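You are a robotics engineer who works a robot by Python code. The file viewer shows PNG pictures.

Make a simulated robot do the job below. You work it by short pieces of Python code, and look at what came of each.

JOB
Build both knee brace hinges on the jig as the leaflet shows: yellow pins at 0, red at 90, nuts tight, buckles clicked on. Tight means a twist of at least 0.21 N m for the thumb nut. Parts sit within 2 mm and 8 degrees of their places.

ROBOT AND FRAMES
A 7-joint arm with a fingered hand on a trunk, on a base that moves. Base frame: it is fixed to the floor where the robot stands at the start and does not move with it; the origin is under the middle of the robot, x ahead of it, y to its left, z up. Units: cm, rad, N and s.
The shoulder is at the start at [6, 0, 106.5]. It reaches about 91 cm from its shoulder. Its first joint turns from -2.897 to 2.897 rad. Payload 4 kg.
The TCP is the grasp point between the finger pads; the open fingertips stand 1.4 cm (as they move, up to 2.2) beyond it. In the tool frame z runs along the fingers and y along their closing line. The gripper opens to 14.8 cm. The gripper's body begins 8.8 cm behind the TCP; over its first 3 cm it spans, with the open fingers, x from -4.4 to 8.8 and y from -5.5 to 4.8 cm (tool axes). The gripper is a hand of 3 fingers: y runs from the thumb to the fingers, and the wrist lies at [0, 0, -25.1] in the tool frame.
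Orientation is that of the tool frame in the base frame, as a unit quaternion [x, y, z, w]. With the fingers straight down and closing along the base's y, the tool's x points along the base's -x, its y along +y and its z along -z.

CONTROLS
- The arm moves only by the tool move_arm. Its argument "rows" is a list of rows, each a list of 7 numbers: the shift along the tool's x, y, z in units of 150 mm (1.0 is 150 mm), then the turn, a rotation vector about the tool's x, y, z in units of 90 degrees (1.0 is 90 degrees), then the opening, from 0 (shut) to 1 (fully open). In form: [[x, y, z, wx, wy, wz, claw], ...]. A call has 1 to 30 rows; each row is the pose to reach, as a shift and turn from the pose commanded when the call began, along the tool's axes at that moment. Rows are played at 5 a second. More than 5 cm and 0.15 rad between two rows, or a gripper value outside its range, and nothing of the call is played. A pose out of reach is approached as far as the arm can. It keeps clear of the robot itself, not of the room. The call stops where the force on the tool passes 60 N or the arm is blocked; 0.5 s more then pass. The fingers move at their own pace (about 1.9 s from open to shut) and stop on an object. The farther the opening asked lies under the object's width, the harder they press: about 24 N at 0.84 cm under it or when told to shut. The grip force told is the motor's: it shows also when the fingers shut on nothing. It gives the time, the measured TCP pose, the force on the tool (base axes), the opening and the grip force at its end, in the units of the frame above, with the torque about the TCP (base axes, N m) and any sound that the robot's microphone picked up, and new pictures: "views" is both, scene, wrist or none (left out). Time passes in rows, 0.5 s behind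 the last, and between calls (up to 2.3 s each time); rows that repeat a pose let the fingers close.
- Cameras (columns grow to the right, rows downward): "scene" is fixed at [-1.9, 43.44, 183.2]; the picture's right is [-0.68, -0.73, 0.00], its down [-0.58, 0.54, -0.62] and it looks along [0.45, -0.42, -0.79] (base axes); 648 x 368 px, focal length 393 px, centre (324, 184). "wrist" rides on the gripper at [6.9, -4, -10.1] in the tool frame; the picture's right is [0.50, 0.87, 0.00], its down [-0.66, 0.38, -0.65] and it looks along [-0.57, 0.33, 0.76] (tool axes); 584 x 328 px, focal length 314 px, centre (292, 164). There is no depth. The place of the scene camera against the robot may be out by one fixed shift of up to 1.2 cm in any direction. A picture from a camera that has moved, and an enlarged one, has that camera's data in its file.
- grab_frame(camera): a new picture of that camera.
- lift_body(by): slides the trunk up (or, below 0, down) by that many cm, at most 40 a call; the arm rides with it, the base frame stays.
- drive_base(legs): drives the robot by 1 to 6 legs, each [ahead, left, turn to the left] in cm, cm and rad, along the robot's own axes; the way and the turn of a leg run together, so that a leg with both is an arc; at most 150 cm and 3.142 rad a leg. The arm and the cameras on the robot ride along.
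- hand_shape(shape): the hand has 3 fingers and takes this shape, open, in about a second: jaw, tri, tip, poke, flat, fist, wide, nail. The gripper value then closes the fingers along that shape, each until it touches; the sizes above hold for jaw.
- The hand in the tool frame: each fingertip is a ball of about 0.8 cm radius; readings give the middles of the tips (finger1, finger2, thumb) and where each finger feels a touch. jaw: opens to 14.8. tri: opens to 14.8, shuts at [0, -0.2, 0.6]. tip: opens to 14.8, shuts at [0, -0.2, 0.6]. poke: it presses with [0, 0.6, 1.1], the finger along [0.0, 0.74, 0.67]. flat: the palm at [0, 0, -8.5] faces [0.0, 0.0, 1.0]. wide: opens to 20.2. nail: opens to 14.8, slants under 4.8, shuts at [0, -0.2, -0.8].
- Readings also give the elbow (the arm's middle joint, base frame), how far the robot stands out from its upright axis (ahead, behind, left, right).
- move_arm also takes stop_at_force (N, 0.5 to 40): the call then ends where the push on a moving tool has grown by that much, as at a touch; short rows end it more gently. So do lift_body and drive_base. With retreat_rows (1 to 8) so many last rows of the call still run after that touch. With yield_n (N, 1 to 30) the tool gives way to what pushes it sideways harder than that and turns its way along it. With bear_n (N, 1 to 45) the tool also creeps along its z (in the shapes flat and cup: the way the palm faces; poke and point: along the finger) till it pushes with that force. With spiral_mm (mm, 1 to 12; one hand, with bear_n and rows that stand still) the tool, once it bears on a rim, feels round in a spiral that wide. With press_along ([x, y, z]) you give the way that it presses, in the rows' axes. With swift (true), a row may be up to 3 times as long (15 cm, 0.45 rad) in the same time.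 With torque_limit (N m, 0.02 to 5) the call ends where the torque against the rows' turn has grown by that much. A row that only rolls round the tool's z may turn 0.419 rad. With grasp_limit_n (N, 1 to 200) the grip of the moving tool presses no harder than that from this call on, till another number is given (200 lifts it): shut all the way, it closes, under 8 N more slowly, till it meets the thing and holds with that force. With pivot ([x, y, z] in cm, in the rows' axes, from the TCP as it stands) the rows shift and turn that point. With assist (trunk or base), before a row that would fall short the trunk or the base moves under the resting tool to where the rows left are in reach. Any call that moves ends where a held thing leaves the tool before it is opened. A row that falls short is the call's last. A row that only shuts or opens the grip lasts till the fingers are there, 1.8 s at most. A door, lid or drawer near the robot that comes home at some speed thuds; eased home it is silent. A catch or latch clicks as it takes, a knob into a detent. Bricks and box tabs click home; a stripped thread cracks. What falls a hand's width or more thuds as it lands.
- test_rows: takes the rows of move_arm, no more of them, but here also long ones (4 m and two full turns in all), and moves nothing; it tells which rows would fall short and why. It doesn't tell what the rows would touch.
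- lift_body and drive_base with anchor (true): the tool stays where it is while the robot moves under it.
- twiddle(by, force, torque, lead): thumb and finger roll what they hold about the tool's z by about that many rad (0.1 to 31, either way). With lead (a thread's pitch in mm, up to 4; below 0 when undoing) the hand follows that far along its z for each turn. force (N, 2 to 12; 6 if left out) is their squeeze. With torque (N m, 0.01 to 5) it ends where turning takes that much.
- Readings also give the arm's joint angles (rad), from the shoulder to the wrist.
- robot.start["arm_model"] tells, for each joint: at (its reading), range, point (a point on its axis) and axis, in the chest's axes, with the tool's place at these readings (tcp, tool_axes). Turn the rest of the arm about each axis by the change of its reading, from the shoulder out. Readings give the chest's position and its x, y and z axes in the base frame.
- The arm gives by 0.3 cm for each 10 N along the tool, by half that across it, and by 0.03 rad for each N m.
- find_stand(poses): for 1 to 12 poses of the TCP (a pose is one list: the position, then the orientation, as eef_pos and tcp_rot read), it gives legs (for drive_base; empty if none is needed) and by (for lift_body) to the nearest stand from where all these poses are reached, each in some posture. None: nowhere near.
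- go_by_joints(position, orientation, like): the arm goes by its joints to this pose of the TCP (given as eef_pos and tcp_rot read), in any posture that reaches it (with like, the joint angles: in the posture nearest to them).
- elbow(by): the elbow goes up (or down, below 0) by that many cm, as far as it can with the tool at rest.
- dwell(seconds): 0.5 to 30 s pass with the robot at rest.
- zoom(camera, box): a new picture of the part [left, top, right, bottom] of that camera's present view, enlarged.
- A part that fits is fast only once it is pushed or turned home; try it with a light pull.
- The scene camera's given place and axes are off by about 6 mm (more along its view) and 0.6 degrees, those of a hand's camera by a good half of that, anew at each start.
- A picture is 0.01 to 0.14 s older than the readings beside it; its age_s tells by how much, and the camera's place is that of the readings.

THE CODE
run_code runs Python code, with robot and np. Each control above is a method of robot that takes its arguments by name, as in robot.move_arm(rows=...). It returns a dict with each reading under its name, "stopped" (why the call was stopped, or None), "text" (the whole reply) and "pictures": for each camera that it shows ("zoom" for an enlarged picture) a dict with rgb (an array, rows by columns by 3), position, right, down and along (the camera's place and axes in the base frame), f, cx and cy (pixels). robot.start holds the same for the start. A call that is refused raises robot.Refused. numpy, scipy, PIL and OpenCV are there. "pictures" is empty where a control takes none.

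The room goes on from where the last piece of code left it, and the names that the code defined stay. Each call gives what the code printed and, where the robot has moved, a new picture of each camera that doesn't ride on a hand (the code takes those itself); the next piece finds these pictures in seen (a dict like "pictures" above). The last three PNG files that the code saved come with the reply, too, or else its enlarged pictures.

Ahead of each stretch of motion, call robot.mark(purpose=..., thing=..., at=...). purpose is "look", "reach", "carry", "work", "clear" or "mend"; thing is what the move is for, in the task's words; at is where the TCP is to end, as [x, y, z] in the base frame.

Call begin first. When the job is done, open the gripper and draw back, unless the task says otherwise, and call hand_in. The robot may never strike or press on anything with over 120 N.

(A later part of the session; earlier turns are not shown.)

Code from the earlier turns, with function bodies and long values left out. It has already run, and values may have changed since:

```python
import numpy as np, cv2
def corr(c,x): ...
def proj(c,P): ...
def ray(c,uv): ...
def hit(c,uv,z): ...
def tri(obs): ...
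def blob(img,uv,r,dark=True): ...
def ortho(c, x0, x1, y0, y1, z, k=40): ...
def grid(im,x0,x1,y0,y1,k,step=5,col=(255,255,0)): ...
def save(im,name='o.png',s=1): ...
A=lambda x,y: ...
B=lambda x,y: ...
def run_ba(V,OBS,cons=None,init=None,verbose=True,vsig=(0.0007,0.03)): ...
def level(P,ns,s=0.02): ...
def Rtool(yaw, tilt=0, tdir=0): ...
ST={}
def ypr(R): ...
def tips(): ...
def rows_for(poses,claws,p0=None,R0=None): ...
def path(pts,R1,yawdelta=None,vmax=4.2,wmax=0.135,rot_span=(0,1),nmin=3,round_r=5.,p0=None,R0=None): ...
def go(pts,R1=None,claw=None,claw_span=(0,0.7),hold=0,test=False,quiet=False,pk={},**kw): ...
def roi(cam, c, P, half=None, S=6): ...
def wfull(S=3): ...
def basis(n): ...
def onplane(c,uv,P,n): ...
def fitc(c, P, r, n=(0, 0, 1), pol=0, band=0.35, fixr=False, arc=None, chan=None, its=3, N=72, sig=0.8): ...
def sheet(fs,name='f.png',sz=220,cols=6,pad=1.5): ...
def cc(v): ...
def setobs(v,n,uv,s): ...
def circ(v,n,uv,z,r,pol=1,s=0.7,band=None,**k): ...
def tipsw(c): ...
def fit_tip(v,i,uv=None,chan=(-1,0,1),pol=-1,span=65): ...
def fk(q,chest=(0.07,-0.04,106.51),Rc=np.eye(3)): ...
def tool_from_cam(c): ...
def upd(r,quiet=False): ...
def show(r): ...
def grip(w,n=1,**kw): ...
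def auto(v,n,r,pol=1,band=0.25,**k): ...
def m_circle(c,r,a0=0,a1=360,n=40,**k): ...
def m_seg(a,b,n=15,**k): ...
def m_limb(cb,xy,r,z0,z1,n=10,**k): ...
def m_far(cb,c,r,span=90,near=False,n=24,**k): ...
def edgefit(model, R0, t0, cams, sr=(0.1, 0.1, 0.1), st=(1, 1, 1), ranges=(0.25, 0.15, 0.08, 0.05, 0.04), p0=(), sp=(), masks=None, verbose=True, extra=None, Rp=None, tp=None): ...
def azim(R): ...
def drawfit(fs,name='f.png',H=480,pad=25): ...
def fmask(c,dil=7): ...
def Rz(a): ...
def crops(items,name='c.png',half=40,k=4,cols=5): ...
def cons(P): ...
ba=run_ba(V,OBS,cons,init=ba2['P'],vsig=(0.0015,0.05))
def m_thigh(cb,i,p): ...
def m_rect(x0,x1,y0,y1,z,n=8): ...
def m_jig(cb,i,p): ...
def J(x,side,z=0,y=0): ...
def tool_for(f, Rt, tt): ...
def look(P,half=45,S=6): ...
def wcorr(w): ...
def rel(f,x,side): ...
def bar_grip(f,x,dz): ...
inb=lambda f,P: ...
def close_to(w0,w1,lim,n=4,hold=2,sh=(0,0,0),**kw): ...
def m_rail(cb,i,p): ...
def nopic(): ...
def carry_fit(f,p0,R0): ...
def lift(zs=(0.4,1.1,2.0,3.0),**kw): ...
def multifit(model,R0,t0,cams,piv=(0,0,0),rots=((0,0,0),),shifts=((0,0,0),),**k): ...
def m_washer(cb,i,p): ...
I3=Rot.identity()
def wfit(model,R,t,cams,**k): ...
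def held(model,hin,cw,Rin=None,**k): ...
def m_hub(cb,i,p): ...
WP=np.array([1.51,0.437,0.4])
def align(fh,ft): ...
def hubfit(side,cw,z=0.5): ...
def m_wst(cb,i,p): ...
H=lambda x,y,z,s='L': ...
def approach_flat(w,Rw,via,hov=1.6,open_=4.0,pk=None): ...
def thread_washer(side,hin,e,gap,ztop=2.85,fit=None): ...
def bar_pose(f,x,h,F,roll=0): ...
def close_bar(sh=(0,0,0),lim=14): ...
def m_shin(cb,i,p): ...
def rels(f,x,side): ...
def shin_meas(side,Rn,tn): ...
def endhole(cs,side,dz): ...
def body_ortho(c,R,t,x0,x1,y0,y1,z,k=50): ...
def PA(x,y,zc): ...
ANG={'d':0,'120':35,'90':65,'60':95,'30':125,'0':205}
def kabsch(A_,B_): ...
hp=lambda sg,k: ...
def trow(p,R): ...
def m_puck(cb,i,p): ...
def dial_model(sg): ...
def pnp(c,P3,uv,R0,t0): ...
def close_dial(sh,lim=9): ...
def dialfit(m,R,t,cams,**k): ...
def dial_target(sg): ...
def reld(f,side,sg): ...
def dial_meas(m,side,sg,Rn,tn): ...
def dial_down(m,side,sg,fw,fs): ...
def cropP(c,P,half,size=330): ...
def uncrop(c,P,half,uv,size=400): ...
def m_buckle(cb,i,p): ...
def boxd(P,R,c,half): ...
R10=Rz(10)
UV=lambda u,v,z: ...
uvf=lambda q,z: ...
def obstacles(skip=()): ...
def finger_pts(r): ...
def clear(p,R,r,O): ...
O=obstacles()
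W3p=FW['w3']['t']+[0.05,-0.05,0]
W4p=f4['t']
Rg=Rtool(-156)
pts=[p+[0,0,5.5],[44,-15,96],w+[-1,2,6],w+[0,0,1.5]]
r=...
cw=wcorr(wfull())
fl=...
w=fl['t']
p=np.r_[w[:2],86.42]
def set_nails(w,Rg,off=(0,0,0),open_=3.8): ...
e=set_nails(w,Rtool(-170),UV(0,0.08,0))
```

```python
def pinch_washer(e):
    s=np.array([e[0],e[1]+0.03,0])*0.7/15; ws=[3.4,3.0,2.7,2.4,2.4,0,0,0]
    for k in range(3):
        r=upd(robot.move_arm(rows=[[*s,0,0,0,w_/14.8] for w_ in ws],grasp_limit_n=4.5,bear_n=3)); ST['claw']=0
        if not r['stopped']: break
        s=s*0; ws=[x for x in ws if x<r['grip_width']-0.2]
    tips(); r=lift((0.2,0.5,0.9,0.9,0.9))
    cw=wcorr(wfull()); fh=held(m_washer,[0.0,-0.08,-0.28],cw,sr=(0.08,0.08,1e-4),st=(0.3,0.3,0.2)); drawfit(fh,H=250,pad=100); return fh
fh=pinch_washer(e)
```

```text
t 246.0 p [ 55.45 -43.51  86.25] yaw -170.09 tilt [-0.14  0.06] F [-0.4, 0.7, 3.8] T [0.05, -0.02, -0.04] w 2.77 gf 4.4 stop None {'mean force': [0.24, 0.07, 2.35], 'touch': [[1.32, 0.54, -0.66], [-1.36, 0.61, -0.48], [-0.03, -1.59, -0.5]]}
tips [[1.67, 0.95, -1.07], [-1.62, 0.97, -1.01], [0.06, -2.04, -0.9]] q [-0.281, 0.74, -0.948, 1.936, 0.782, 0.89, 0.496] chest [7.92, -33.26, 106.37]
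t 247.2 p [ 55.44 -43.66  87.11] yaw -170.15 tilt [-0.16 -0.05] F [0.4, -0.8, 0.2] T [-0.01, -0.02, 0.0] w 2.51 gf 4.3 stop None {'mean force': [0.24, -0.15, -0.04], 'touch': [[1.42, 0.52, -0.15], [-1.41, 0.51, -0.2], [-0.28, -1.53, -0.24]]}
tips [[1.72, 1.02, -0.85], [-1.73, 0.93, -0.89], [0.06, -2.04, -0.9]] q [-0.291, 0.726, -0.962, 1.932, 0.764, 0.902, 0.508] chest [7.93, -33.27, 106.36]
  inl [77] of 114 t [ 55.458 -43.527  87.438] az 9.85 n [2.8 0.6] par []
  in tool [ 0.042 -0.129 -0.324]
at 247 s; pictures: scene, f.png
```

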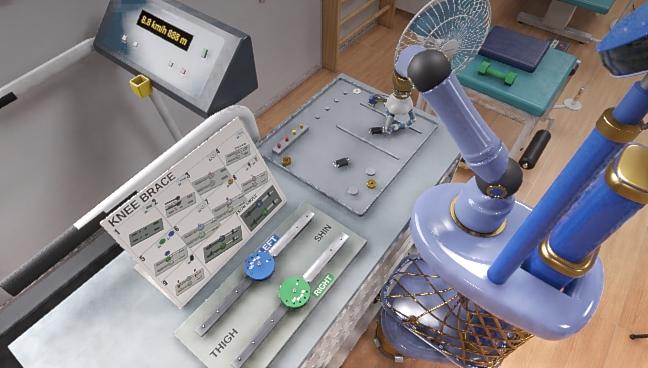

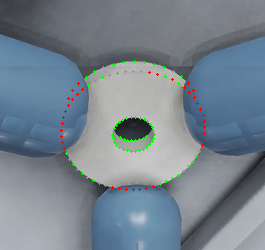

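```python
def top_model(sg):
    def m(cb,i,p):
        out=[m_circle([0,0,0],3.84,n=50)]
        for k,a in ANG.items(): out.append(m_circle(hp(sg,k),0.313 if k=='d' else 0.283,n=24))
        return out+m_limb(cb,(0,0),0.39,0.1,0.35,n=6)
    return m
def topfit(side,cw):
    sg=-1 if side=='L' else 1
    f=multifit(top_model(sg),dial_target(sg),J(0,side,1.98),[cw],sr=(0.002,0.002,0.01),st=(0.3,0.3,0.003),shifts=[(0,0,0),(-0.12,0,0),(0.12,0,0),(0,0.12,0),(0,-0.12,0)],ranges=(0.2,0.12,0.06,0.04)); print('  dial shift',f['t']-J(0,side,1.98)); return f
def washer_to(side,fh,via,yaw=-150):
    hin=ST['R'].inv().apply(fh['t']-ST['p']); hin[2]=-0.2; Rp=Rtool(yaw)
    pt=J(0,side,3.35+0.6+0.4)-Rp.apply(hin); p=ST['p']
    robot.mark(purpose='carry',thing='washer',at=list(pt-[0,0,1.6]))
    r=go([p+[-0.3,0,4.5]]+via+[pt+[1,-6,0.7],pt],Rp,pk=dict(vmax=3.4,round_r=6),hold=1); tips()
    cw,cs=look(J(0,side,3),half=22)
    fh=held(m_washer,hin,cw,sr=(0.08,0.08,1e-4),st=(0.3,0.3,0.1)); ft=topfit(side,cw); e=align(fh,ft); gap=fh['t'][2]-0.4-J(0,side,3.35)[2]; print('err',e,'gap',gap)
    fs=edgefit(m_washer,fh['R'],fh['t'],[cs],sr=(0.01,0.01,1e-4),st=(0.5,0.5,0.003),ranges=(0.25,0.15,0.08,0.05),verbose=False); print('scene err',J(0,side)-fs['t'],fs['vis'][0][2].sum())
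    drawfit([fh,ft,fs],H=300,pad=30); return fh,e,gap
fh,e,gap=washer_to('L',fh,[[47,-5,93]])
```

```text
t 252.4 p [42.84 24.7  93.2 ] yaw -150.41 tilt [ 0.21 -0.26] F [0.2, -0.7, 0.5] T [-0.02, 0.01, 0.02] w 2.47 gf 4.3 stop None {'touch': [[1.35, 0.4, -0.2], [-1.38, 0.47, -0.12], [-0.22, -1.49, -0.2]]}
tips [[1.67, 0.97, -0.82], [-1.73, 0.93, -0.89], [0.06, -2.04, -0.9]] q [-1.157, 1.166, -0.82, 0.635, 0.733, 1.515, 1.936] chest [7.94, -33.25, 106.35]
  inl [31] of 114 t [42.793 24.802 93.466] az 29.60 n [-0.61  0.5 ] par []
  in tool [ 0.011 -0.114 -0.266]
  inl [90] of 206 t [42.616 24.82  90.914] az 98.92 n [0.01 0.06] par []
  dial shift [ 0.009 -0.003  0.002]
err [-0.176  0.018  0.   ] gap 0.7847118439529908
scene err [-0.205  0.03  -4.535] 70
at 252 s; pictures: scene, f.png
```

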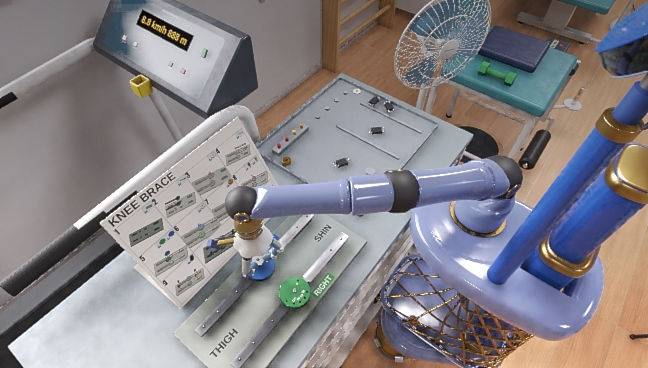

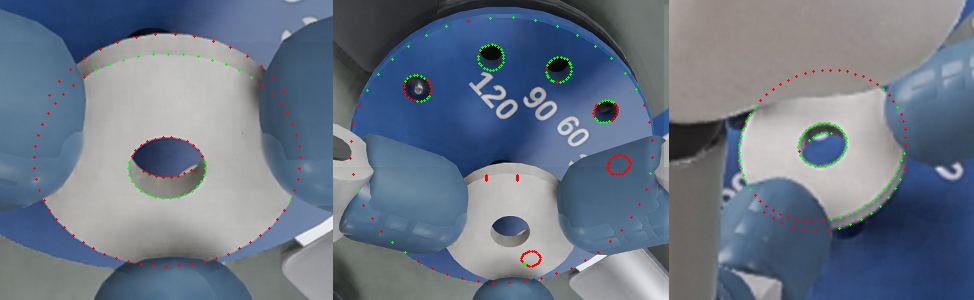

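```python
def thread_washer(side,hin,e,gap):
    r=go(ST['p']+e*0.9+[0,0,-(gap-0.2)],ST['R'],pk=dict(vmax=0.4))
    cw=wcorr(wfull()); fh=held(m_washer,hin,cw,sr=(0.08,0.08,1e-4),st=(0.3,0.3,0.06)); ft=topfit(side,cw); e=align(fh,ft); gap=fh['t'][2]-0.4-J(0,side,3.35)[2]; print('err',e,'gap',gap)
    if np.linalg.norm(e)>0.13: drawfit([fh,ft],H=330); return False
    p=ST['p'].copy(); r=go([p+e*0.8+[0,0,-0.1],p+e*0.8+[0,0,-gap-0.9]],ST['R'],pk=dict(vmax=0.35,round_r=0.05),stop_at_force=6); tips()
    cw=wcorr(wfull()); im=cw['rgb'][150:750,500:1300]
    if not r['stopped']:
        robot.mark(purpose='clear',thing='washer',at=list(ST['p']+[0,0,5]))
        r=upd(robot.move_arm(rows=[[0,0,0,0,0,0,3.8/14.8]]),quiet=True); ST['claw']=3.8/14.8
        cw=wcorr(wfull()); fl=multifit(m_washer,I3,J(0,side,2.38),[cw],sr=(0.02,0.02,1e-4),st=(0.2,0.2,0.2),shifts=[(0,0,0),(-0.1,0,0),(0,0,0.4)]); print('washer',fl['t']-J(0,side,2.38))
        im=np.hstack([im,cw['rgb'][150:750,500:1300]])
    save(im,'w.png',0.5); return True
ok=thread_washer('L',ST['R'].inv().apply(fh['t']-ST['p']),np.array([-0.19,0.02,0]),gap)
```

```text
t 253.4 p [42.63 24.77 92.53] yaw -150.33 tilt [ 0.16 -0.03] F [0.6, 0.3, -0.2] T [0.01, 0.0, -0.02] w 2.46 gf 4.7 stop None {'touch': [[1.44, 0.45, -0.14], [-1.47, 0.51, -0.18], [-0.21, -1.54, -0.15]]}
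  inl [39] of 114 t [42.587 24.885 92.801] az 29.67 n [0.07 0.26] par []
  in tool [ 0.022 -0.117 -0.268]
  inl [135] of 206 t [42.611 24.827 90.912] az 99.09 n [-0.05  0.03] par []
  dial shift [ 0.003  0.003 -0.   ]
err [ 0.024 -0.058  0.   ] gap 0.11900046522772811
t 254.7 p [42.61 24.71 91.47] yaw -150.39 tilt [ 0.17 -0.02] F [0.2, -0.3, -0.6] T [0.01, -0.02, -0.02] w 2.47 gf 5.0 stop None {'touch': [[1.44, 0.52, -0.24], [-1.4, 0.53, -0.21], [-0.36, -1.61, -0.22]]}
tips [[1.58, 1.0, -0.9], [-1.73, 0.93, -0.89], [0.06, -2.04, -0.9]] q [-1.176, 1.169, -0.813, 0.693, 0.733, 1.466, 1.92] chest [7.94, -33.25, 106.35]
  inl [97] of 114 t [42.601 24.735 91.225] az 0.00 n [-0.05  0.05] par []
washer [-0.006 -0.088 -0.087]
at 256 s; pictures: scene, w.png
```

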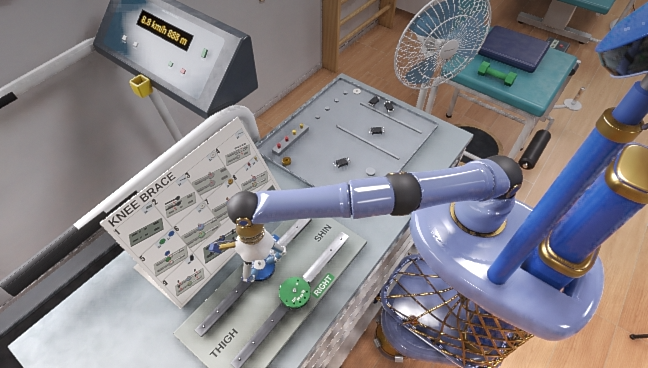

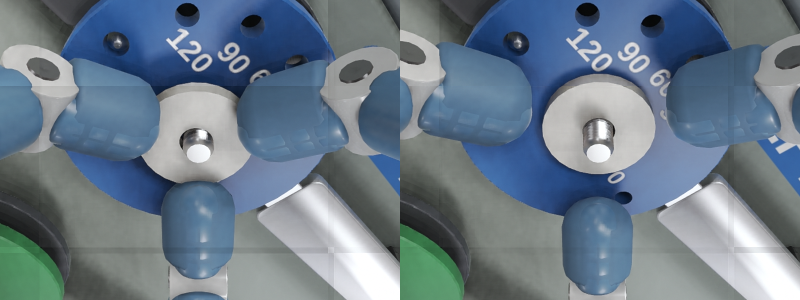

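```python
import inspect
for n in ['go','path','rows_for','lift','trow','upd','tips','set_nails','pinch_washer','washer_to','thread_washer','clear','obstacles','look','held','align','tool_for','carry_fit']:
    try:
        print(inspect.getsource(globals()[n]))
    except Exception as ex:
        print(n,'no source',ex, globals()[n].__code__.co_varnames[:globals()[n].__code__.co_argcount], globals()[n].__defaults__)
print(ST['p'],ST['claw'])
nopic()
```

```text
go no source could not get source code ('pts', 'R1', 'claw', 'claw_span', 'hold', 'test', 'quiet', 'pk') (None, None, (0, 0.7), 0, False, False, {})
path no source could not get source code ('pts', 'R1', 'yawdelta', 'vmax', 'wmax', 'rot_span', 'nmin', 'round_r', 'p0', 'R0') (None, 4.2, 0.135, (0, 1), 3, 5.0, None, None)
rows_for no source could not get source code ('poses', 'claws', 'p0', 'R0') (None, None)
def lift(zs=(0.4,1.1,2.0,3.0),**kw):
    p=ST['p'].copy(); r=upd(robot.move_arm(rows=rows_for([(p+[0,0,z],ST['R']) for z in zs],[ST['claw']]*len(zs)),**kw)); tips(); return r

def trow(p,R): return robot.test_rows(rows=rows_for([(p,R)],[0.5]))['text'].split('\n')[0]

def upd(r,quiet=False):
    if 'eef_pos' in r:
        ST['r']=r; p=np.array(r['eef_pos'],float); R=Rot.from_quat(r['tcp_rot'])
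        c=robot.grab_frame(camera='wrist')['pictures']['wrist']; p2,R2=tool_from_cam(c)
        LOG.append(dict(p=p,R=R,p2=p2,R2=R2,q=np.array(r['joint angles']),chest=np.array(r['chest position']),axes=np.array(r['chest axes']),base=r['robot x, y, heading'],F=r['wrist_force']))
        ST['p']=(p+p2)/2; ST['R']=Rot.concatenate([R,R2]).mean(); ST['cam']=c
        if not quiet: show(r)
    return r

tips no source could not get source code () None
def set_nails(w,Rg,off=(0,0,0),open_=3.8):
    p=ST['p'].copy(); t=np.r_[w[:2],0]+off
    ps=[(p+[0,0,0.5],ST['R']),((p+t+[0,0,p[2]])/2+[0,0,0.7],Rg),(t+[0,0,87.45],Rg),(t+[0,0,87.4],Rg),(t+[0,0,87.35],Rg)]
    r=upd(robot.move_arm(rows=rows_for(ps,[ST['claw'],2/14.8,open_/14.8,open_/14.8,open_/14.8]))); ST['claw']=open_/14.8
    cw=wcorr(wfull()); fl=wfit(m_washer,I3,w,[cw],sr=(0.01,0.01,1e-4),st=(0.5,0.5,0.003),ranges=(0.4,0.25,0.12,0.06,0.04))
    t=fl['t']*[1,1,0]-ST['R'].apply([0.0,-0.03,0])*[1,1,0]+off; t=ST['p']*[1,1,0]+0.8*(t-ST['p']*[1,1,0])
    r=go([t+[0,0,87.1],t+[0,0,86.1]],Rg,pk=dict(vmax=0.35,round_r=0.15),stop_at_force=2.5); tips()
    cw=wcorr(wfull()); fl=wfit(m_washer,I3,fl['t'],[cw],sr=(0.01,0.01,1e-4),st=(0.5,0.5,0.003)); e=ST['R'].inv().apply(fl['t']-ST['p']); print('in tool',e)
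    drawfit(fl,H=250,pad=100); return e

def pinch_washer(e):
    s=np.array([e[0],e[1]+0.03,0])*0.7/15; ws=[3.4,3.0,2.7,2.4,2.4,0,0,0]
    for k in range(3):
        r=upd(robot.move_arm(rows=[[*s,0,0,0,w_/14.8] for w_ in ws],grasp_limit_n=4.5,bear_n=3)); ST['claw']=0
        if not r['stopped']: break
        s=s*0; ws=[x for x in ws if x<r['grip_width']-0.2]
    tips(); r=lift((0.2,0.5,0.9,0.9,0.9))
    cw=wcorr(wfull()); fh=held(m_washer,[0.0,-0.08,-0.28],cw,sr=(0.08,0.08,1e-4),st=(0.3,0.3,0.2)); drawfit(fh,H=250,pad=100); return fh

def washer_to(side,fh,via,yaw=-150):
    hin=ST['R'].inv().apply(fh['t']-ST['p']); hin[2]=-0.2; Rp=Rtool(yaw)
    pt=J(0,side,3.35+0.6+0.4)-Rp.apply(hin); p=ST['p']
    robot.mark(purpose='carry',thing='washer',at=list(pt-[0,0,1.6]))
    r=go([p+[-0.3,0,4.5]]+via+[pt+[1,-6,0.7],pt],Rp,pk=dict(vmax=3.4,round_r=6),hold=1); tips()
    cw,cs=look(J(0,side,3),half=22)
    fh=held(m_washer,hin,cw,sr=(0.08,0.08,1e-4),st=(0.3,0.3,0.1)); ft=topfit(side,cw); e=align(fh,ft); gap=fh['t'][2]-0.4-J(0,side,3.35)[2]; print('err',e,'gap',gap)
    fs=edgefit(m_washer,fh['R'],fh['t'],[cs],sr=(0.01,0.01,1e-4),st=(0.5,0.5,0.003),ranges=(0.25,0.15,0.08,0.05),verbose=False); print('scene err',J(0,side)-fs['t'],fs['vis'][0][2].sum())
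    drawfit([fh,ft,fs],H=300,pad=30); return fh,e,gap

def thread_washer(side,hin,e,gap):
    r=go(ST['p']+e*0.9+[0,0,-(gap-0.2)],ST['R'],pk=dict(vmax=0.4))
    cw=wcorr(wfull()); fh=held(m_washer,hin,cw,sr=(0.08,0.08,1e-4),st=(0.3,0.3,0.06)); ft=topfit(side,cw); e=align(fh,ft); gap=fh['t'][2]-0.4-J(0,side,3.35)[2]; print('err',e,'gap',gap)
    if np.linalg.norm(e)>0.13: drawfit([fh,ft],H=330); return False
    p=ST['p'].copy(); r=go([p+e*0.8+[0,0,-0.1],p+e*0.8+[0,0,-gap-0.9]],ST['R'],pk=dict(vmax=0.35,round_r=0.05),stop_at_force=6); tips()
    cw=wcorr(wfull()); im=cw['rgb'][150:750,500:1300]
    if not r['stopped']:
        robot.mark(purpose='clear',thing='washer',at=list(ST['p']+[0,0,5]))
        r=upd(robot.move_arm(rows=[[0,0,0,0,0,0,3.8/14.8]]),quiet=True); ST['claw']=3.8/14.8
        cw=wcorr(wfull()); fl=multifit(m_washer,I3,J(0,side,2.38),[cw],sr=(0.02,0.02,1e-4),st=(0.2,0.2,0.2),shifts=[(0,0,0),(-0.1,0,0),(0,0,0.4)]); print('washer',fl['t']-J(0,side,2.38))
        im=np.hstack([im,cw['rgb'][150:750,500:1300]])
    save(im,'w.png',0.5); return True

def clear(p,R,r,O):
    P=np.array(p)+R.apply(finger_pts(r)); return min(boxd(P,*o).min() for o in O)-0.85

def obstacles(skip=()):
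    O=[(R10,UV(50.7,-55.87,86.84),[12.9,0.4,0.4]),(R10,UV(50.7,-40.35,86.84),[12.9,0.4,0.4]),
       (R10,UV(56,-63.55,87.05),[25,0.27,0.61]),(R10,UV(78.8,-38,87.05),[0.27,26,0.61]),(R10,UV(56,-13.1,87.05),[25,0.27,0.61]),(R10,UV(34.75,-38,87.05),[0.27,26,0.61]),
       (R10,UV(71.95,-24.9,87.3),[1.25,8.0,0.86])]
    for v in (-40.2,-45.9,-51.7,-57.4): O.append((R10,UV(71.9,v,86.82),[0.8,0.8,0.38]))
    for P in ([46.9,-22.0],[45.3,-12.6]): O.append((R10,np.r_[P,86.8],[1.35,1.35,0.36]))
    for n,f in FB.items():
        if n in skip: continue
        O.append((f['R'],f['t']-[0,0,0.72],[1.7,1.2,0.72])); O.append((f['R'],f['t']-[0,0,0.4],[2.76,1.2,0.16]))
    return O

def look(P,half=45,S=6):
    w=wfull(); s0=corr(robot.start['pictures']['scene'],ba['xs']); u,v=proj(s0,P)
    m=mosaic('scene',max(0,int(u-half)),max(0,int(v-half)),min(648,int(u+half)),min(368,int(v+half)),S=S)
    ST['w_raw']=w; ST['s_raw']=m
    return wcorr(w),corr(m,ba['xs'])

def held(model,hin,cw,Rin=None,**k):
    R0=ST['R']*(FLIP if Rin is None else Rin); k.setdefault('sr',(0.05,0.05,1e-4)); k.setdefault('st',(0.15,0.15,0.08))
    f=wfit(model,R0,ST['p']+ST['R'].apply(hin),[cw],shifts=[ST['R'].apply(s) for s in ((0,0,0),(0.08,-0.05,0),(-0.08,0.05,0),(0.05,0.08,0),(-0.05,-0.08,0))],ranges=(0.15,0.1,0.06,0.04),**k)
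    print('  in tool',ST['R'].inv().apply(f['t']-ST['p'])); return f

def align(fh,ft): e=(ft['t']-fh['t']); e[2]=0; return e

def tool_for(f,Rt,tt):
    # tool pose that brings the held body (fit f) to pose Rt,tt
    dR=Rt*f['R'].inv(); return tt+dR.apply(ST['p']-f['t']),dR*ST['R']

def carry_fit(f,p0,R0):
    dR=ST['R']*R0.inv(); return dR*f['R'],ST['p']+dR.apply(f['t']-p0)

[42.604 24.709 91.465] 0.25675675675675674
at 256 s; pictures: none, as the robot has not moved
```

```python
s=robot.grab_frame(camera='scene')['pictures']['scene']
save(s['rgb'],'a.png',2)
cw,cs=look(np.array([62,-28,87]),half=90,S=4)
save(cs['rgb'],'b.png',1.5)
save(cw['rgb'],'c.png',0.6)
print(ST['r']['text'])
print(W4p)
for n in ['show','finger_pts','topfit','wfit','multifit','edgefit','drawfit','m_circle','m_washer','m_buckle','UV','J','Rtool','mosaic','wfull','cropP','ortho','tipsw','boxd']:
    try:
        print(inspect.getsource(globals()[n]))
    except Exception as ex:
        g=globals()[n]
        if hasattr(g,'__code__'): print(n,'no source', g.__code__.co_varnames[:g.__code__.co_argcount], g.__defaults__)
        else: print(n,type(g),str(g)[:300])
```

```text
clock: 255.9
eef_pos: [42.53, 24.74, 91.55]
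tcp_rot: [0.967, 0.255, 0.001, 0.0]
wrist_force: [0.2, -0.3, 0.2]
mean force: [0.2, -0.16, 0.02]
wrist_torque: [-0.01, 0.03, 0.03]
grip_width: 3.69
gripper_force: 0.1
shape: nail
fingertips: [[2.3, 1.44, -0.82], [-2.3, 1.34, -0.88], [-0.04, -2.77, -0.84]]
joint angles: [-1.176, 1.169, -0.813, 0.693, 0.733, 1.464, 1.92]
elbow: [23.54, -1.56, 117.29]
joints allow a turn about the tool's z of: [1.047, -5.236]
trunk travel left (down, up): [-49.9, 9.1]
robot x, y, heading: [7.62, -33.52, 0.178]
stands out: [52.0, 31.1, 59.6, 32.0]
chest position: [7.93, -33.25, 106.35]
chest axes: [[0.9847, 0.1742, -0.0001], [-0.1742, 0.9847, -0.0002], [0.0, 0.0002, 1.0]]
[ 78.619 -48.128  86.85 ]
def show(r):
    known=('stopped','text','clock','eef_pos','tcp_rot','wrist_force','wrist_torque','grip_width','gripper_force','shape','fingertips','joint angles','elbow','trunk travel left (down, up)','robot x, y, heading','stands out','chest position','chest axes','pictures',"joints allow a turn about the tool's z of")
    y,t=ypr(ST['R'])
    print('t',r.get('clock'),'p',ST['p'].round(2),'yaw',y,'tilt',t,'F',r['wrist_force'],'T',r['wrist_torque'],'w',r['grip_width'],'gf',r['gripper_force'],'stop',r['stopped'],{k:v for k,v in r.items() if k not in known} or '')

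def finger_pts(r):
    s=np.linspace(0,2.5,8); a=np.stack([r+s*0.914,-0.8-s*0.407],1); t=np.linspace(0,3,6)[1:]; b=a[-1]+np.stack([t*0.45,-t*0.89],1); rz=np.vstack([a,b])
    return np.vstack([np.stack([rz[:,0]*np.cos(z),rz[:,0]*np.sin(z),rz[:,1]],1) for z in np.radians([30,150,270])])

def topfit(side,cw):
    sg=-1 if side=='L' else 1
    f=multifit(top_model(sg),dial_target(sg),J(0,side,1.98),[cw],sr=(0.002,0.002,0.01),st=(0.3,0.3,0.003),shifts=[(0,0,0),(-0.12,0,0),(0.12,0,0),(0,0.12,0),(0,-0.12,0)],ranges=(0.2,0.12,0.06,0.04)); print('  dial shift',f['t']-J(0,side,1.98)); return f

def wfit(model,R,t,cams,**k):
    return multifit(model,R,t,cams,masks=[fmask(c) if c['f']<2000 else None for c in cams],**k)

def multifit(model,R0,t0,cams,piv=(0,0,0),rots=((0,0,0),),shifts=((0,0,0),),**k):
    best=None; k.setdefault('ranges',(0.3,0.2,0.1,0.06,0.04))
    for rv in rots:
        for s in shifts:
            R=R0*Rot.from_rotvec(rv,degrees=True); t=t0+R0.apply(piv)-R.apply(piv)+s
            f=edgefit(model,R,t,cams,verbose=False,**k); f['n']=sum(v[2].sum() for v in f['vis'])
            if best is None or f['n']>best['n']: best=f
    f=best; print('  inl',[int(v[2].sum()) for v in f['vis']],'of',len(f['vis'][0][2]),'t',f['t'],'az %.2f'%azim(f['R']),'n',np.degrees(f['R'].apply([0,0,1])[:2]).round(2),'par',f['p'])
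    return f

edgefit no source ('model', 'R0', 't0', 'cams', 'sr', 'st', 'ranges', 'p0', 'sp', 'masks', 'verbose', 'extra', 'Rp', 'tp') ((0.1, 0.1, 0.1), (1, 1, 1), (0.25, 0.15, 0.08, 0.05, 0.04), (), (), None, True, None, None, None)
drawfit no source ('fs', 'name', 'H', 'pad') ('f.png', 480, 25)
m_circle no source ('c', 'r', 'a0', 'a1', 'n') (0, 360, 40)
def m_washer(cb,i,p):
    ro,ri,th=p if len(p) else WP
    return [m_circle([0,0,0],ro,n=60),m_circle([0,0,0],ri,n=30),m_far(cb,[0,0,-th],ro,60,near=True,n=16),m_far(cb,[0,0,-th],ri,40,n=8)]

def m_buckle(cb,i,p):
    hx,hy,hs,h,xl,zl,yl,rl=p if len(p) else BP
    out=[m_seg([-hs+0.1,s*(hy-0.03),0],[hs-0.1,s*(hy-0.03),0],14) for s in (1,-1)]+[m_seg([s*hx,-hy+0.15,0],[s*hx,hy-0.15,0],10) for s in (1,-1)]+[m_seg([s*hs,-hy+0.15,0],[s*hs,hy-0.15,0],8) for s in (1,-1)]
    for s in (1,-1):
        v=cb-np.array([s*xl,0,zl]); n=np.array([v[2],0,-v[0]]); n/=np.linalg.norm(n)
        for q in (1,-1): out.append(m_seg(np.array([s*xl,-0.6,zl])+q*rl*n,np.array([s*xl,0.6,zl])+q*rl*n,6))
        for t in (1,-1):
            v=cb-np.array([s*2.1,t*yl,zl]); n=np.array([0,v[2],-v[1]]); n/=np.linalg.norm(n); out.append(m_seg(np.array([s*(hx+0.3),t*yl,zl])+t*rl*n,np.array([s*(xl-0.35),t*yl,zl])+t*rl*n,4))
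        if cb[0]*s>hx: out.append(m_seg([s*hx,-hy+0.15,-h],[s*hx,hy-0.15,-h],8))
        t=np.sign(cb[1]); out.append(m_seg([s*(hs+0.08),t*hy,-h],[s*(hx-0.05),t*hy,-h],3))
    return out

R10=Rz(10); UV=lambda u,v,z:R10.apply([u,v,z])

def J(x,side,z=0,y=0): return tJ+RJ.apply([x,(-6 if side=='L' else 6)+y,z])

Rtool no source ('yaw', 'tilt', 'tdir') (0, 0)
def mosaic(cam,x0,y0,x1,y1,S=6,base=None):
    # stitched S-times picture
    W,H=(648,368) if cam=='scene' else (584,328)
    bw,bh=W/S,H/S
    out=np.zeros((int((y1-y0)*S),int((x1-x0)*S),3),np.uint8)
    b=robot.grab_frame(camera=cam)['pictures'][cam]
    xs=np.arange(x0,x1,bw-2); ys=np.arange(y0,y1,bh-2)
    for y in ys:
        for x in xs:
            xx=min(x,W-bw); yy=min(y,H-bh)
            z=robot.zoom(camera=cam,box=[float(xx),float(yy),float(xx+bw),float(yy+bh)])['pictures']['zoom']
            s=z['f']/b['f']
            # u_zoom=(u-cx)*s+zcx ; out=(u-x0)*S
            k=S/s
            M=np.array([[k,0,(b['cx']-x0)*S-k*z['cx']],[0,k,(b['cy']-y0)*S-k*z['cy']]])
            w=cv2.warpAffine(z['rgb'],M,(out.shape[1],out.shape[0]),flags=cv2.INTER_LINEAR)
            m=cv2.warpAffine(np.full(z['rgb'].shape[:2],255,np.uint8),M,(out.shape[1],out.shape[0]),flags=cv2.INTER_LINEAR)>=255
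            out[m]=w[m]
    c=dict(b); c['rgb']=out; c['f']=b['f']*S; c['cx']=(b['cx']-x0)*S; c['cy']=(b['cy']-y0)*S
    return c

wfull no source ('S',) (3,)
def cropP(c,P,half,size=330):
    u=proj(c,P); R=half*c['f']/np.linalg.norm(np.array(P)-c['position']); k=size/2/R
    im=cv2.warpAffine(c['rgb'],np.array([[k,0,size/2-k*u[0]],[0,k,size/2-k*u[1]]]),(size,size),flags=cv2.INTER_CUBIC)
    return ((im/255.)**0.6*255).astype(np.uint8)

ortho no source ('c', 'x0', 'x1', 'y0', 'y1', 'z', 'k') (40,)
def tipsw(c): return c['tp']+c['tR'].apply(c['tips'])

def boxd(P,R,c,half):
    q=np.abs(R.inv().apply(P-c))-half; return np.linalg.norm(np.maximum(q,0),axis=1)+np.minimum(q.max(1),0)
at 256 s; pictures: a.png, b.png, c.png
```

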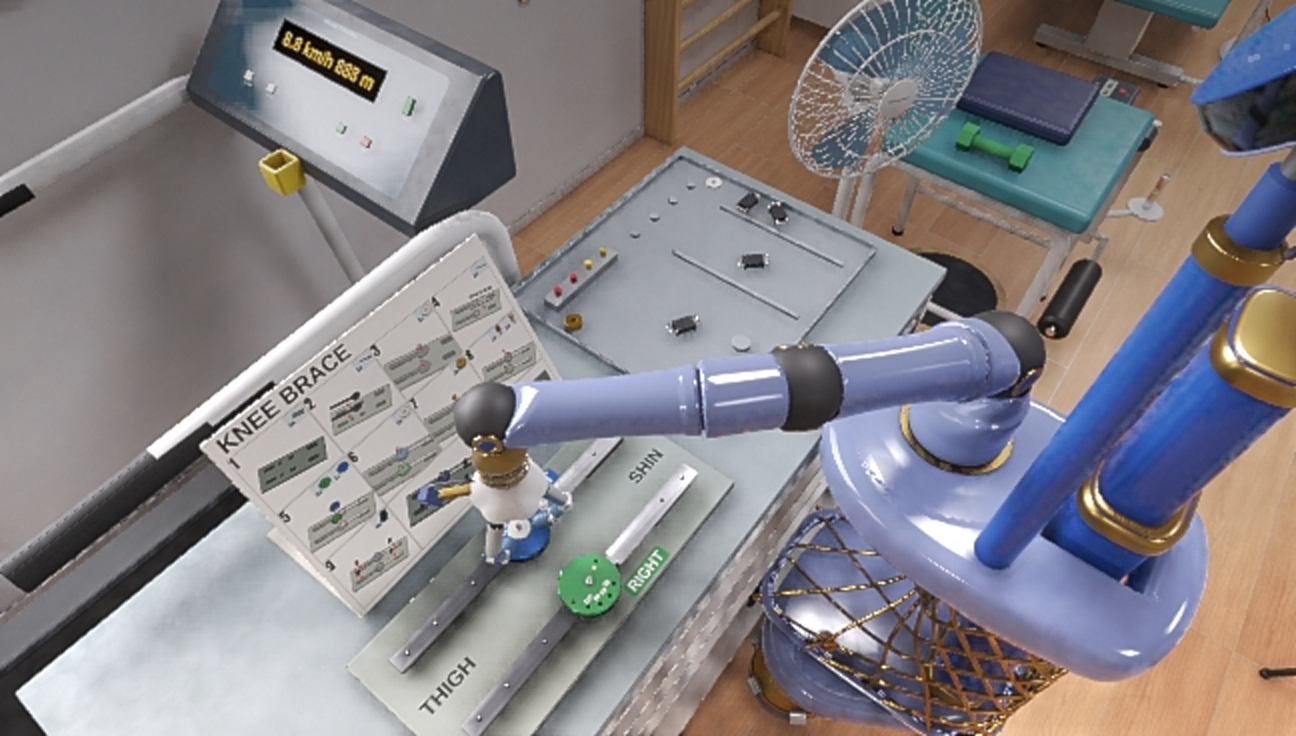

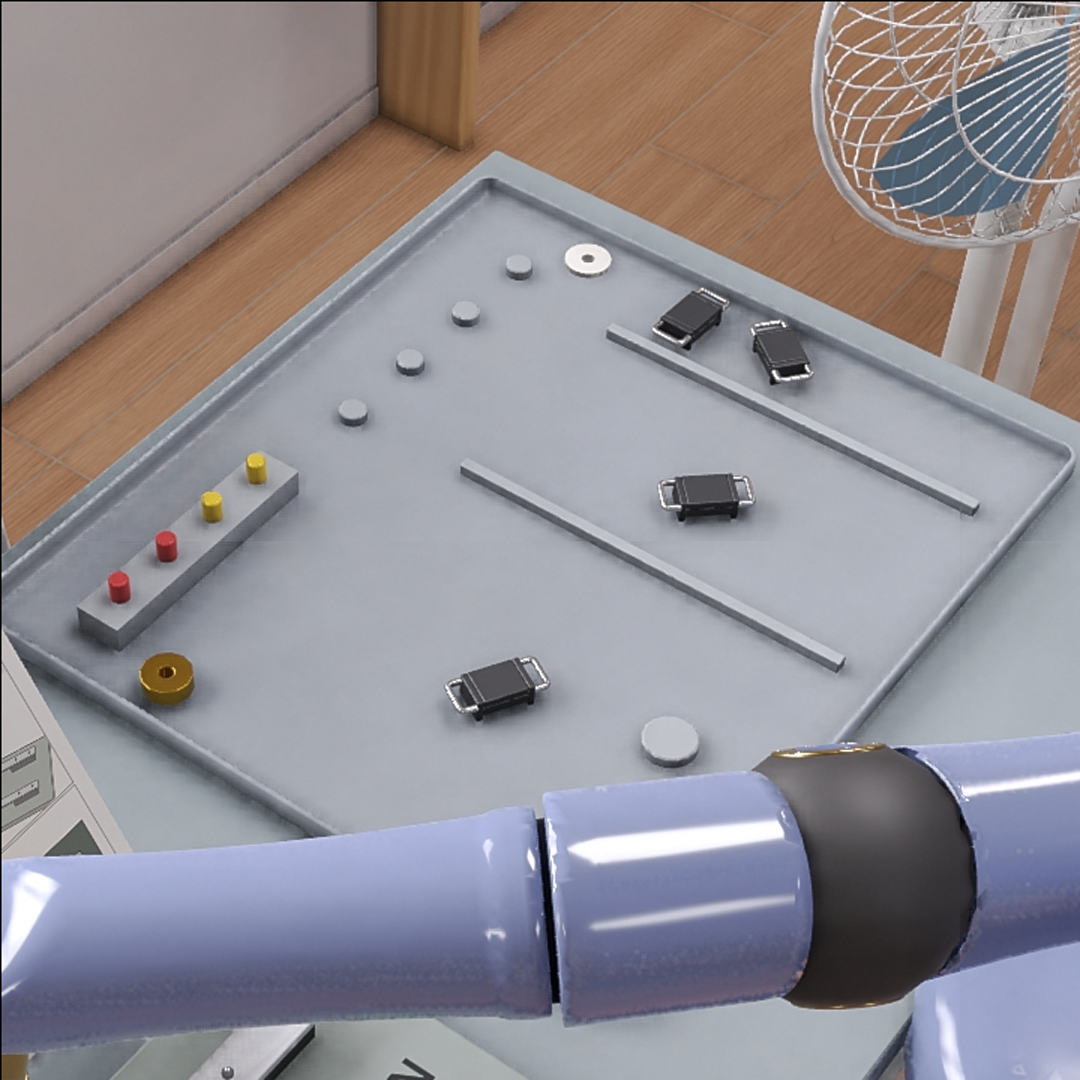

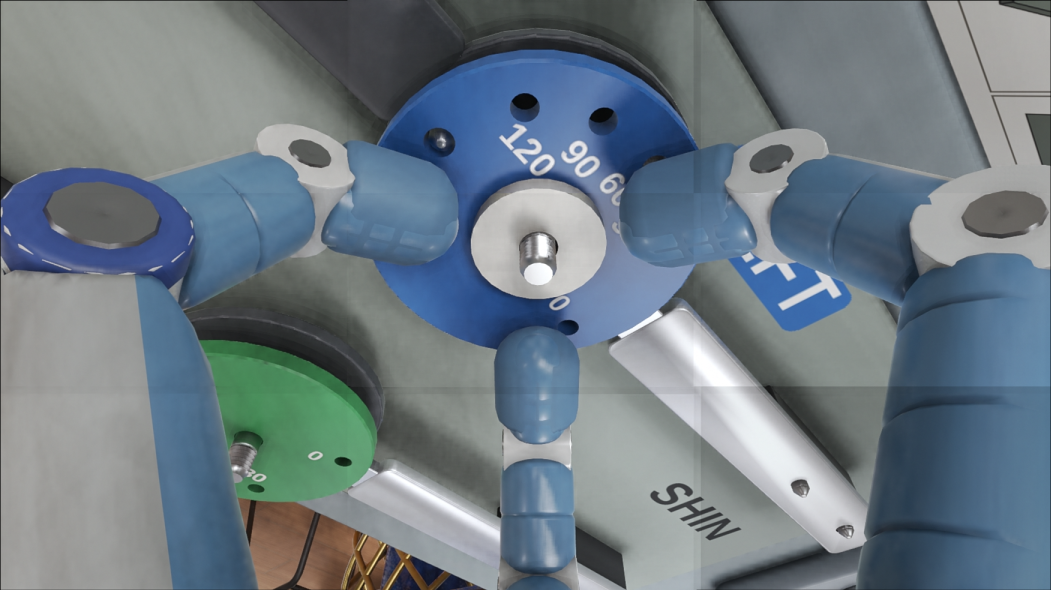

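```python
O=obstacles()
print(WP)
w0=R10.inv().apply(W4p); print(w0)
for du,dv in [(0,0),(-0.5,0.6),(-0.8,1.0),(-0.8,1.6),(-1.2,1.6),(-1.5,2.2)]:
    p=UV(w0[0]+du,w0[1]+dv,86.45)
    print(du,dv,[(y,round(clear(p,Rtool(y),2.7,O),2)) for y in (-200,-185,-170,-155,-140,-125,-110)])
# clearance for the drag start
for y in (-200,-185,-170,-155,-140,-125,-110):
    print(y, round(clear(UV(w0[0],w0[1],86.85),Rtool(y),1.15,O),2), round(clear(UV(w0[0],w0[1]+0.3,86.85),Rtool(y),1.15,O),2))
print(robot.find_stand(poses=[list(W4p)+list(Rtool(-170).as_quat()), list(J(0,'R',2.5))+list(Rtool(-150).as_quat())])['text'])
nopic()
```

```text
[1.51  0.437 0.4  ]
[ 69.067 -61.049  86.85 ]
0 0 [(-200, np.float64(-1.0)), (-185, np.float64(-0.97)), (-170, np.float64(-0.56)), (-155, np.float64(-0.97)), (-140, np.float64(-1.0)), (-125, np.float64(-1.01)), (-110, np.float64(-0.92))]
-0.5 0.6 [(-200, np.float64(-0.92)), (-185, np.float64(-0.68)), (-170, np.float64(-0.17)), (-155, np.float64(-0.68)), (-140, np.float64(-0.92)), (-125, np.float64(-0.97)), (-110, np.float64(-1.05))]
-0.8 1.0 [(-200, np.float64(-0.8)), (-185, np.float64(-0.49)), (-170, np.float64(0.11)), (-155, np.float64(-0.49)), (-140, np.float64(-0.8)), (-125, np.float64(-0.86)), (-110, np.float64(-0.97))]
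-0.8 1.6 [(-200, np.float64(-0.52)), (-185, np.float64(-0.17)), (-170, np.float64(0.62)), (-155, np.float64(-0.17)), (-140, np.float64(-0.52)), (-125, np.float64(-0.68)), (-110, np.float64(-0.7))]
-1.2 1.6 [(-200, np.float64(-0.52)), (-185, np.float64(-0.17)), (-170, np.float64(0.62)), (-155, np.float64(-0.17)), (-140, np.float64(-0.52)), (-125, np.float64(-0.68)), (-110, np.float64(-0.7))]
-1.5 2.2 [(-200, np.float64(-0.24)), (-185, np.float64(0.24)), (-170, np.float64(1.07)), (-155, np.float64(0.24)), (-140, np.float64(-0.24)), (-125, np.float64(-0.45)), (-110, np.float64(-0.52))]
-200 -0.27 -0.15
-185 -0.09 0.06
-170 0.25 0.44
-155 -0.09 0.06
-140 -0.27 -0.15
-125 -0.39 -0.26
-110 -0.41 -0.27
legs: None
by: None
at 256 s; pictures: scene
```

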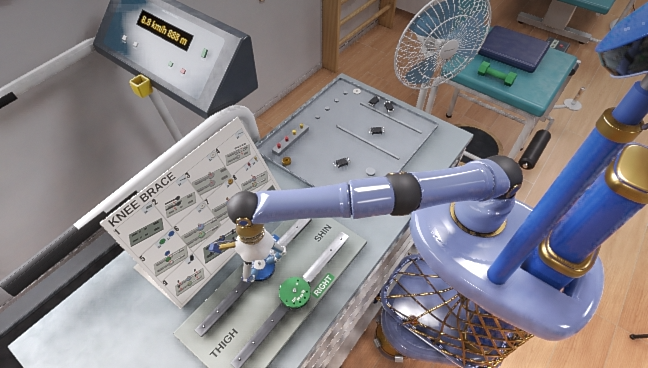

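```python
lf=np.array([-np.sin(0.178),np.cos(0.178),0])
for d in (6,7,8):
    print(d,trow(W4p+d*lf+[0,0,2],Rtool(-170)),'|',trow(W4p+d*lf-[0,0,0.5],Rtool(-170)),'|',trow(J(0,'R',2.5)+d*lf,Rtool(-150)),'|',trow(J(0,'R',6)+d*lf,Rtool(-150)))
nopic()
```

```text
6 every row is in reach | every row is in reach | every row is in reach | every row is in reach
7 every row is in reach | every row is in reach | every row is in reach | every row is in reach
8 every row is in reach | every row is in reach | every row is in reach | every row is in reach
at 256 s; pictures: scene
```

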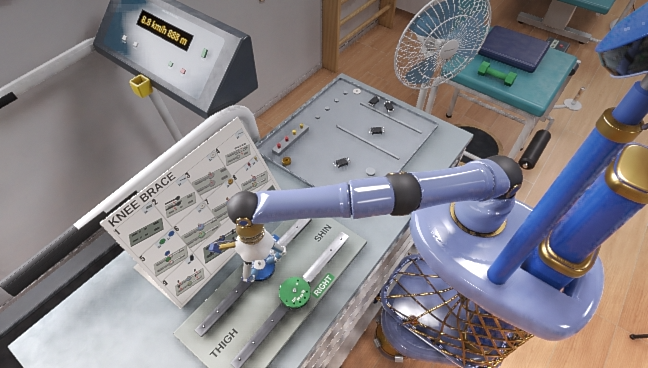

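```python
s0=corr(robot.start['pictures']['scene'],ba['xs'])
print('roller',R10.inv().apply(hit(s0,[527,166],5)), 'fan base',R10.inv().apply(hit(s0,[497,150],2)))
Rg=Rtool(-170); d=6.5
tgt=W4p+UV(0,0.25,0); tgt[2]=89.3
robot.mark(purpose='reach',thing='washer',at=list(np.r_[tgt[:2],86.9]))
p=ST['p'].copy()
r=go([p+[0,0,5.5],[45,-6,97],tgt+d*lf+[-3,3,1.5],tgt+d*lf],Rg,claw=0.7/14.8,claw_span=(0.25,0.8),pk=dict(vmax=4.2,round_r=4))
r=upd(robot.drive_base(legs=[[0,-d,0]])); print(r['robot x, y, heading'],R10.inv().apply(r['chest position']))
cw=wcorr(wfull()); fl=wfit(m_washer,I3,W4p,[cw],sr=(0.01,0.01,1e-4),st=(0.5,0.5,0.003),ranges=(0.4,0.25,0.12,0.06,0.04))
drawfit(fl,H=250,pad=100); save(cw['rgb'],'c.png',0.6)
```

```text
roller [   1.084 -154.754    5.   ] fan base [  20.929 -159.565    2.   ]
t 260.8 p [ 77.7  -41.23  89.17] yaw -169.87 tilt [0.29 0.21] F [-0.4, 0.4, -0.1] T [0.03, -0.01, 0.0] w 0.7 gf 0.0 stop None 
t 262.1 p [ 78.8  -47.85  89.2 ] yaw -169.81 tilt [0.13 0.2 ] F [0.6, 0.2, 0.0] T [0.01, -0.04, -0.01] w 0.7 gf 0.0 stop None 
[9.12, -39.68, 0.173] [  2.033 -40.762 106.33 ]
  inl [68] of 114 t [ 78.64  -48.229  86.849] az -0.00 n [-0.47 -0.23] par []
at 262 s; pictures: scene, f.png, c.png
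```

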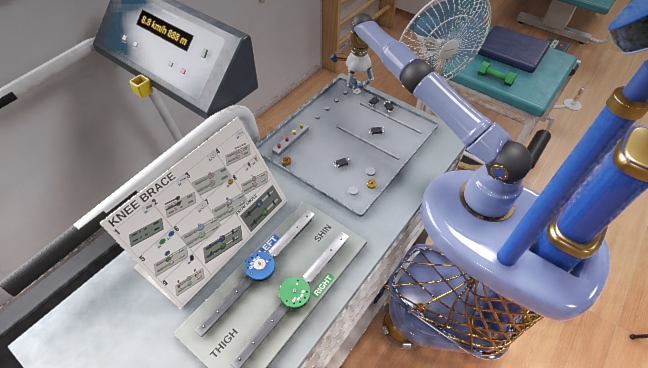

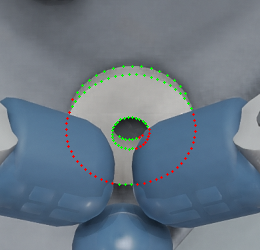

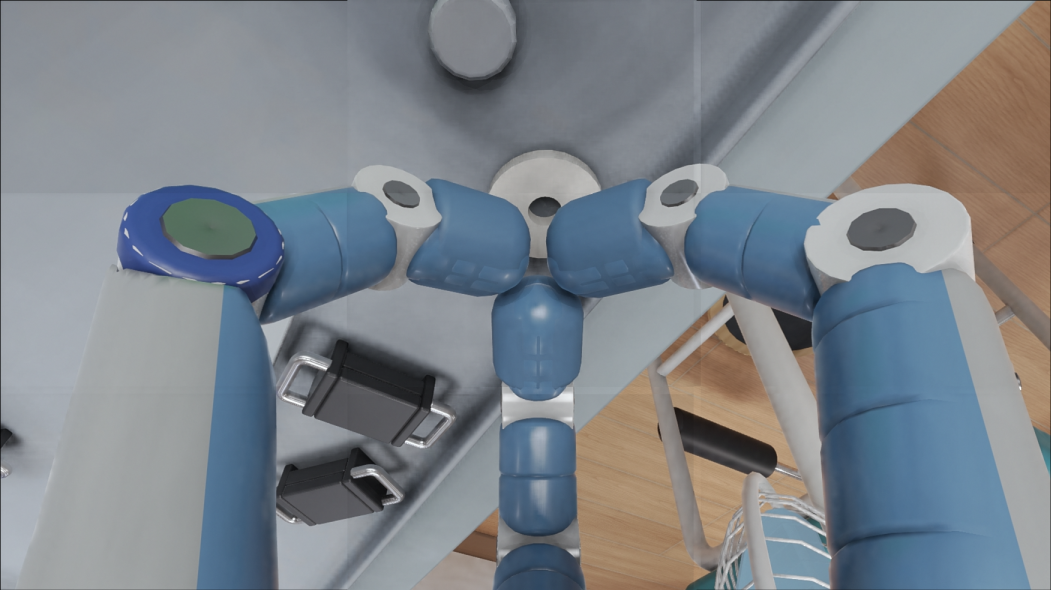

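```python
w=fl['t'].copy(); t=w*[1,1,0]+UV(0,0.08,0)
robot.mark(purpose='work',thing='washer',at=list(t+UV(-1.1,2.6,86.88)))
r=go([t+[0,0,87.6],t+[0,0,86.6]],Rg,pk=dict(vmax=0.6,round_r=0.3),stop_at_force=2); tips()
if r['stopped'] and ST['p'][2]<87.1:
    r=go(ST['p']+UV(-1.1,2.6,0),ST['R'],pk=dict(vmax=0.5),bear_n=2.5); tips()
cw=wcorr(wfull()); fl=wfit(m_washer,I3,w+UV(-0.8,1.8,0),[cw],shifts=[(0,0,0),UV(-0.3,0.7,0),UV(0.3,-0.7,0)],sr=(0.01,0.01,1e-4),st=(0.7,0.7,0.003),ranges=(0.5,0.25,0.12,0.06,0.04))
print(R10.inv().apply(fl['t']-w), clear(np.r_[fl['t'][:2],86.45],Rg,2.7,O))
drawfit(fl,H=350,pad=150)
```

```text
t 264.1 p [ 78.68 -48.15  86.84] yaw -169.81 tilt [0.17 0.15] F [-0.6, 0.7, 0.3] T [0.0, -0.02, 0.0] w 0.7 gf 0.1 stop stopped in row 7: the force on the tool changed by as much as was asked; the commanded pose now lies on the row's line, as far along as the tool got {'touch': [[2.78, 2.34, -0.76], [-2.87, 2.36, -0.93], None], 'stopped in row 7': "the force on the tool changed by as much as was asked; the commanded pose now lies on the row's line, as far along as the tool got"}
tips [[1.02, 0.46, -0.82], [-0.98, 0.57, -0.85], [0.02, -1.08, -0.84]] q [0.075, 1.241, -0.817, 0.698, 0.778, 1.4, 0.998] chest [9.02, -39.76, 106.37]
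t 266.2 p [ 77.08 -45.72  86.81] yaw -169.8 tilt [0.24 0.14] F [0.1, 0.4, 3.5] T [0.0, 0.02, -0.01] w 0.72 gf 0.0 stop None {'touch': [None, [-1.08, 0.46, -0.08], [0.31, -0.62, -0.05]]}
tips [[0.9, 0.59, -0.82], [-0.98, 0.57, -0.85], [0.02, -1.08, -0.84]] q [-0.026, 1.168, -0.819, 0.894, 0.77, 1.321, 0.967] chest [9.0, -39.76, 106.38]
  inl [16] of 114 t [ 77.465 -46.447  86.849] az -0.00 n [-0.04 -0.03] par []
[-0.848  1.96   0.   ] 0.8565875351109787
at 266 s; pictures: scene, f.png
```

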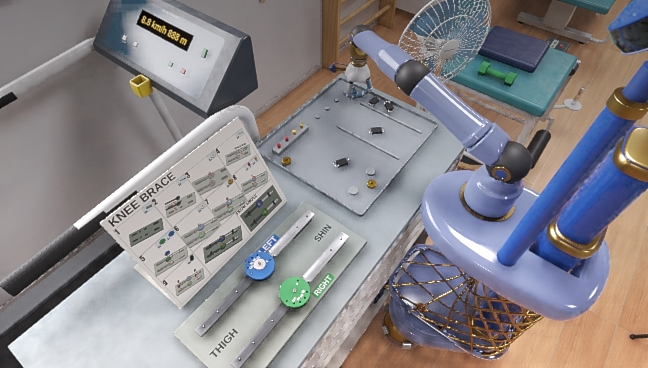

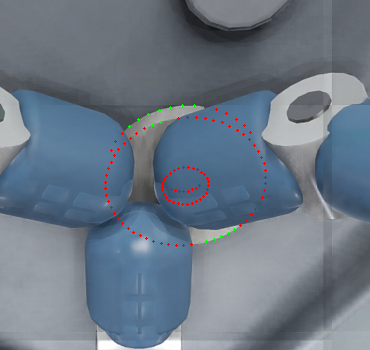

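```python
w=fl['t'].copy()
robot.mark(purpose='reach',thing='washer',at=list(np.r_[w[:2],86.45]))
e=set_nails(w,Rg)
```

```text
t 267.5 p [ 77.5  -46.47  87.35] yaw -170.38 tilt [-0.21 -0.25] F [1.1, 0.3, 0.6] T [0.02, -0.01, 0.03] w 3.63 gf 0.1 stop None 
  inl [113] of 114 t [ 77.363 -46.51   86.85 ] az -0.00 n [0.19 0.33] par []
t 269.2 p [ 77.43 -46.58  86.35] yaw -169.9 tilt [0.2  0.15] F [-0.5, 0.2, 1.4] T [-0.01, 0.0, -0.02] w 3.7 gf 0.1 stop stopped in row 6: the force on the tool changed by as much as was asked; the commanded pose now lies on the row's line, as far along as the tool got {'touch': [[1.64, 1.53, 0.08], None, None], 'stopped in row 6': "the force on the tool changed by as much as was asked; the commanded pose now lies on the row's line, as far along as the tool got"}
tips [[2.26, 1.28, -0.77], [-2.33, 1.3, -0.75], [0.02, -2.68, -0.78]] q [0.0, 1.183, -0.81, 0.86, 0.766, 1.328, 0.967] chest [9.01, -39.76, 106.37]
  inl [91] of 114 t [ 77.531 -46.509  86.849] az -0.00 n [-0.79 -0.57] par []
in tool [ 0.115 -0.057 -0.495]
at 269 s; pictures: scene, f.png
```

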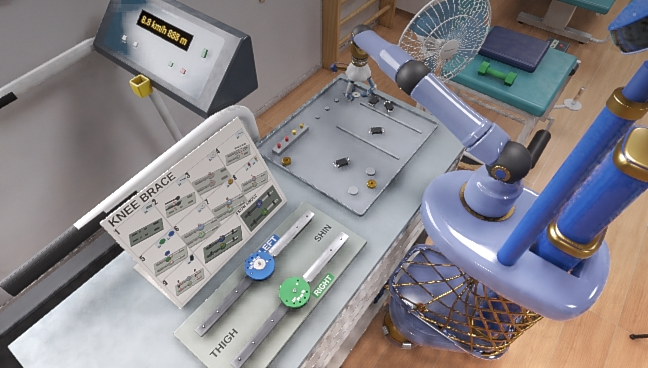

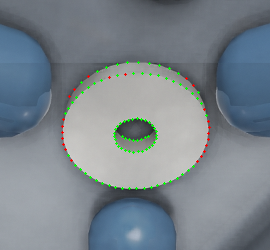

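```python
fh=pinch_washer(e)
```

```text
t 271.3 p [ 77.5  -46.47  86.38] yaw -169.88 tilt [0.18 0.27] F [-0.3, 0.4, 3.1] T [0.01, 0.01, 0.03] w 2.66 gf 4.9 stop None {'mean force': [-0.24, 0.34, 3.22], 'touch': [[1.29, 0.59, -0.61], [-1.25, 0.63, -0.51], [0.17, -1.69, -0.35]]}
tips [[1.69, 0.99, -0.84], [-1.71, 0.97, -0.99], [-0.07, -2.12, -0.84]] q [0.002, 1.189, -0.808, 0.852, 0.766, 1.33, 0.972] chest [8.99, -39.76, 106.37]
t 272.4 p [ 77.41 -46.51  87.01] yaw -169.93 tilt [0.18 0.15] F [-0.3, 0.1, 0.4] T [0.0, 0.02, -0.01] w 2.57 gf 4.6 stop None {'mean force': [0.07, -0.32, -0.11], 'touch': [[1.42, 0.4, -0.22], [-1.23, 0.61, -0.25], [0.38, -1.53, -0.19]]}
tips [[1.69, 0.99, -0.84], [-1.63, 0.97, -0.86], [-0.07, -2.12, -0.84]] q [0.003, 1.178, -0.81, 0.846, 0.761, 1.342, 0.976] chest [9.02, -39.76, 106.37]
  inl [77] of 114 t [ 77.475 -46.295  87.391] az 10.07 n [-1.06  0.19] par []
  in tool [ 0.099 -0.202 -0.375]
at 272 s; pictures: scene, f.png
```

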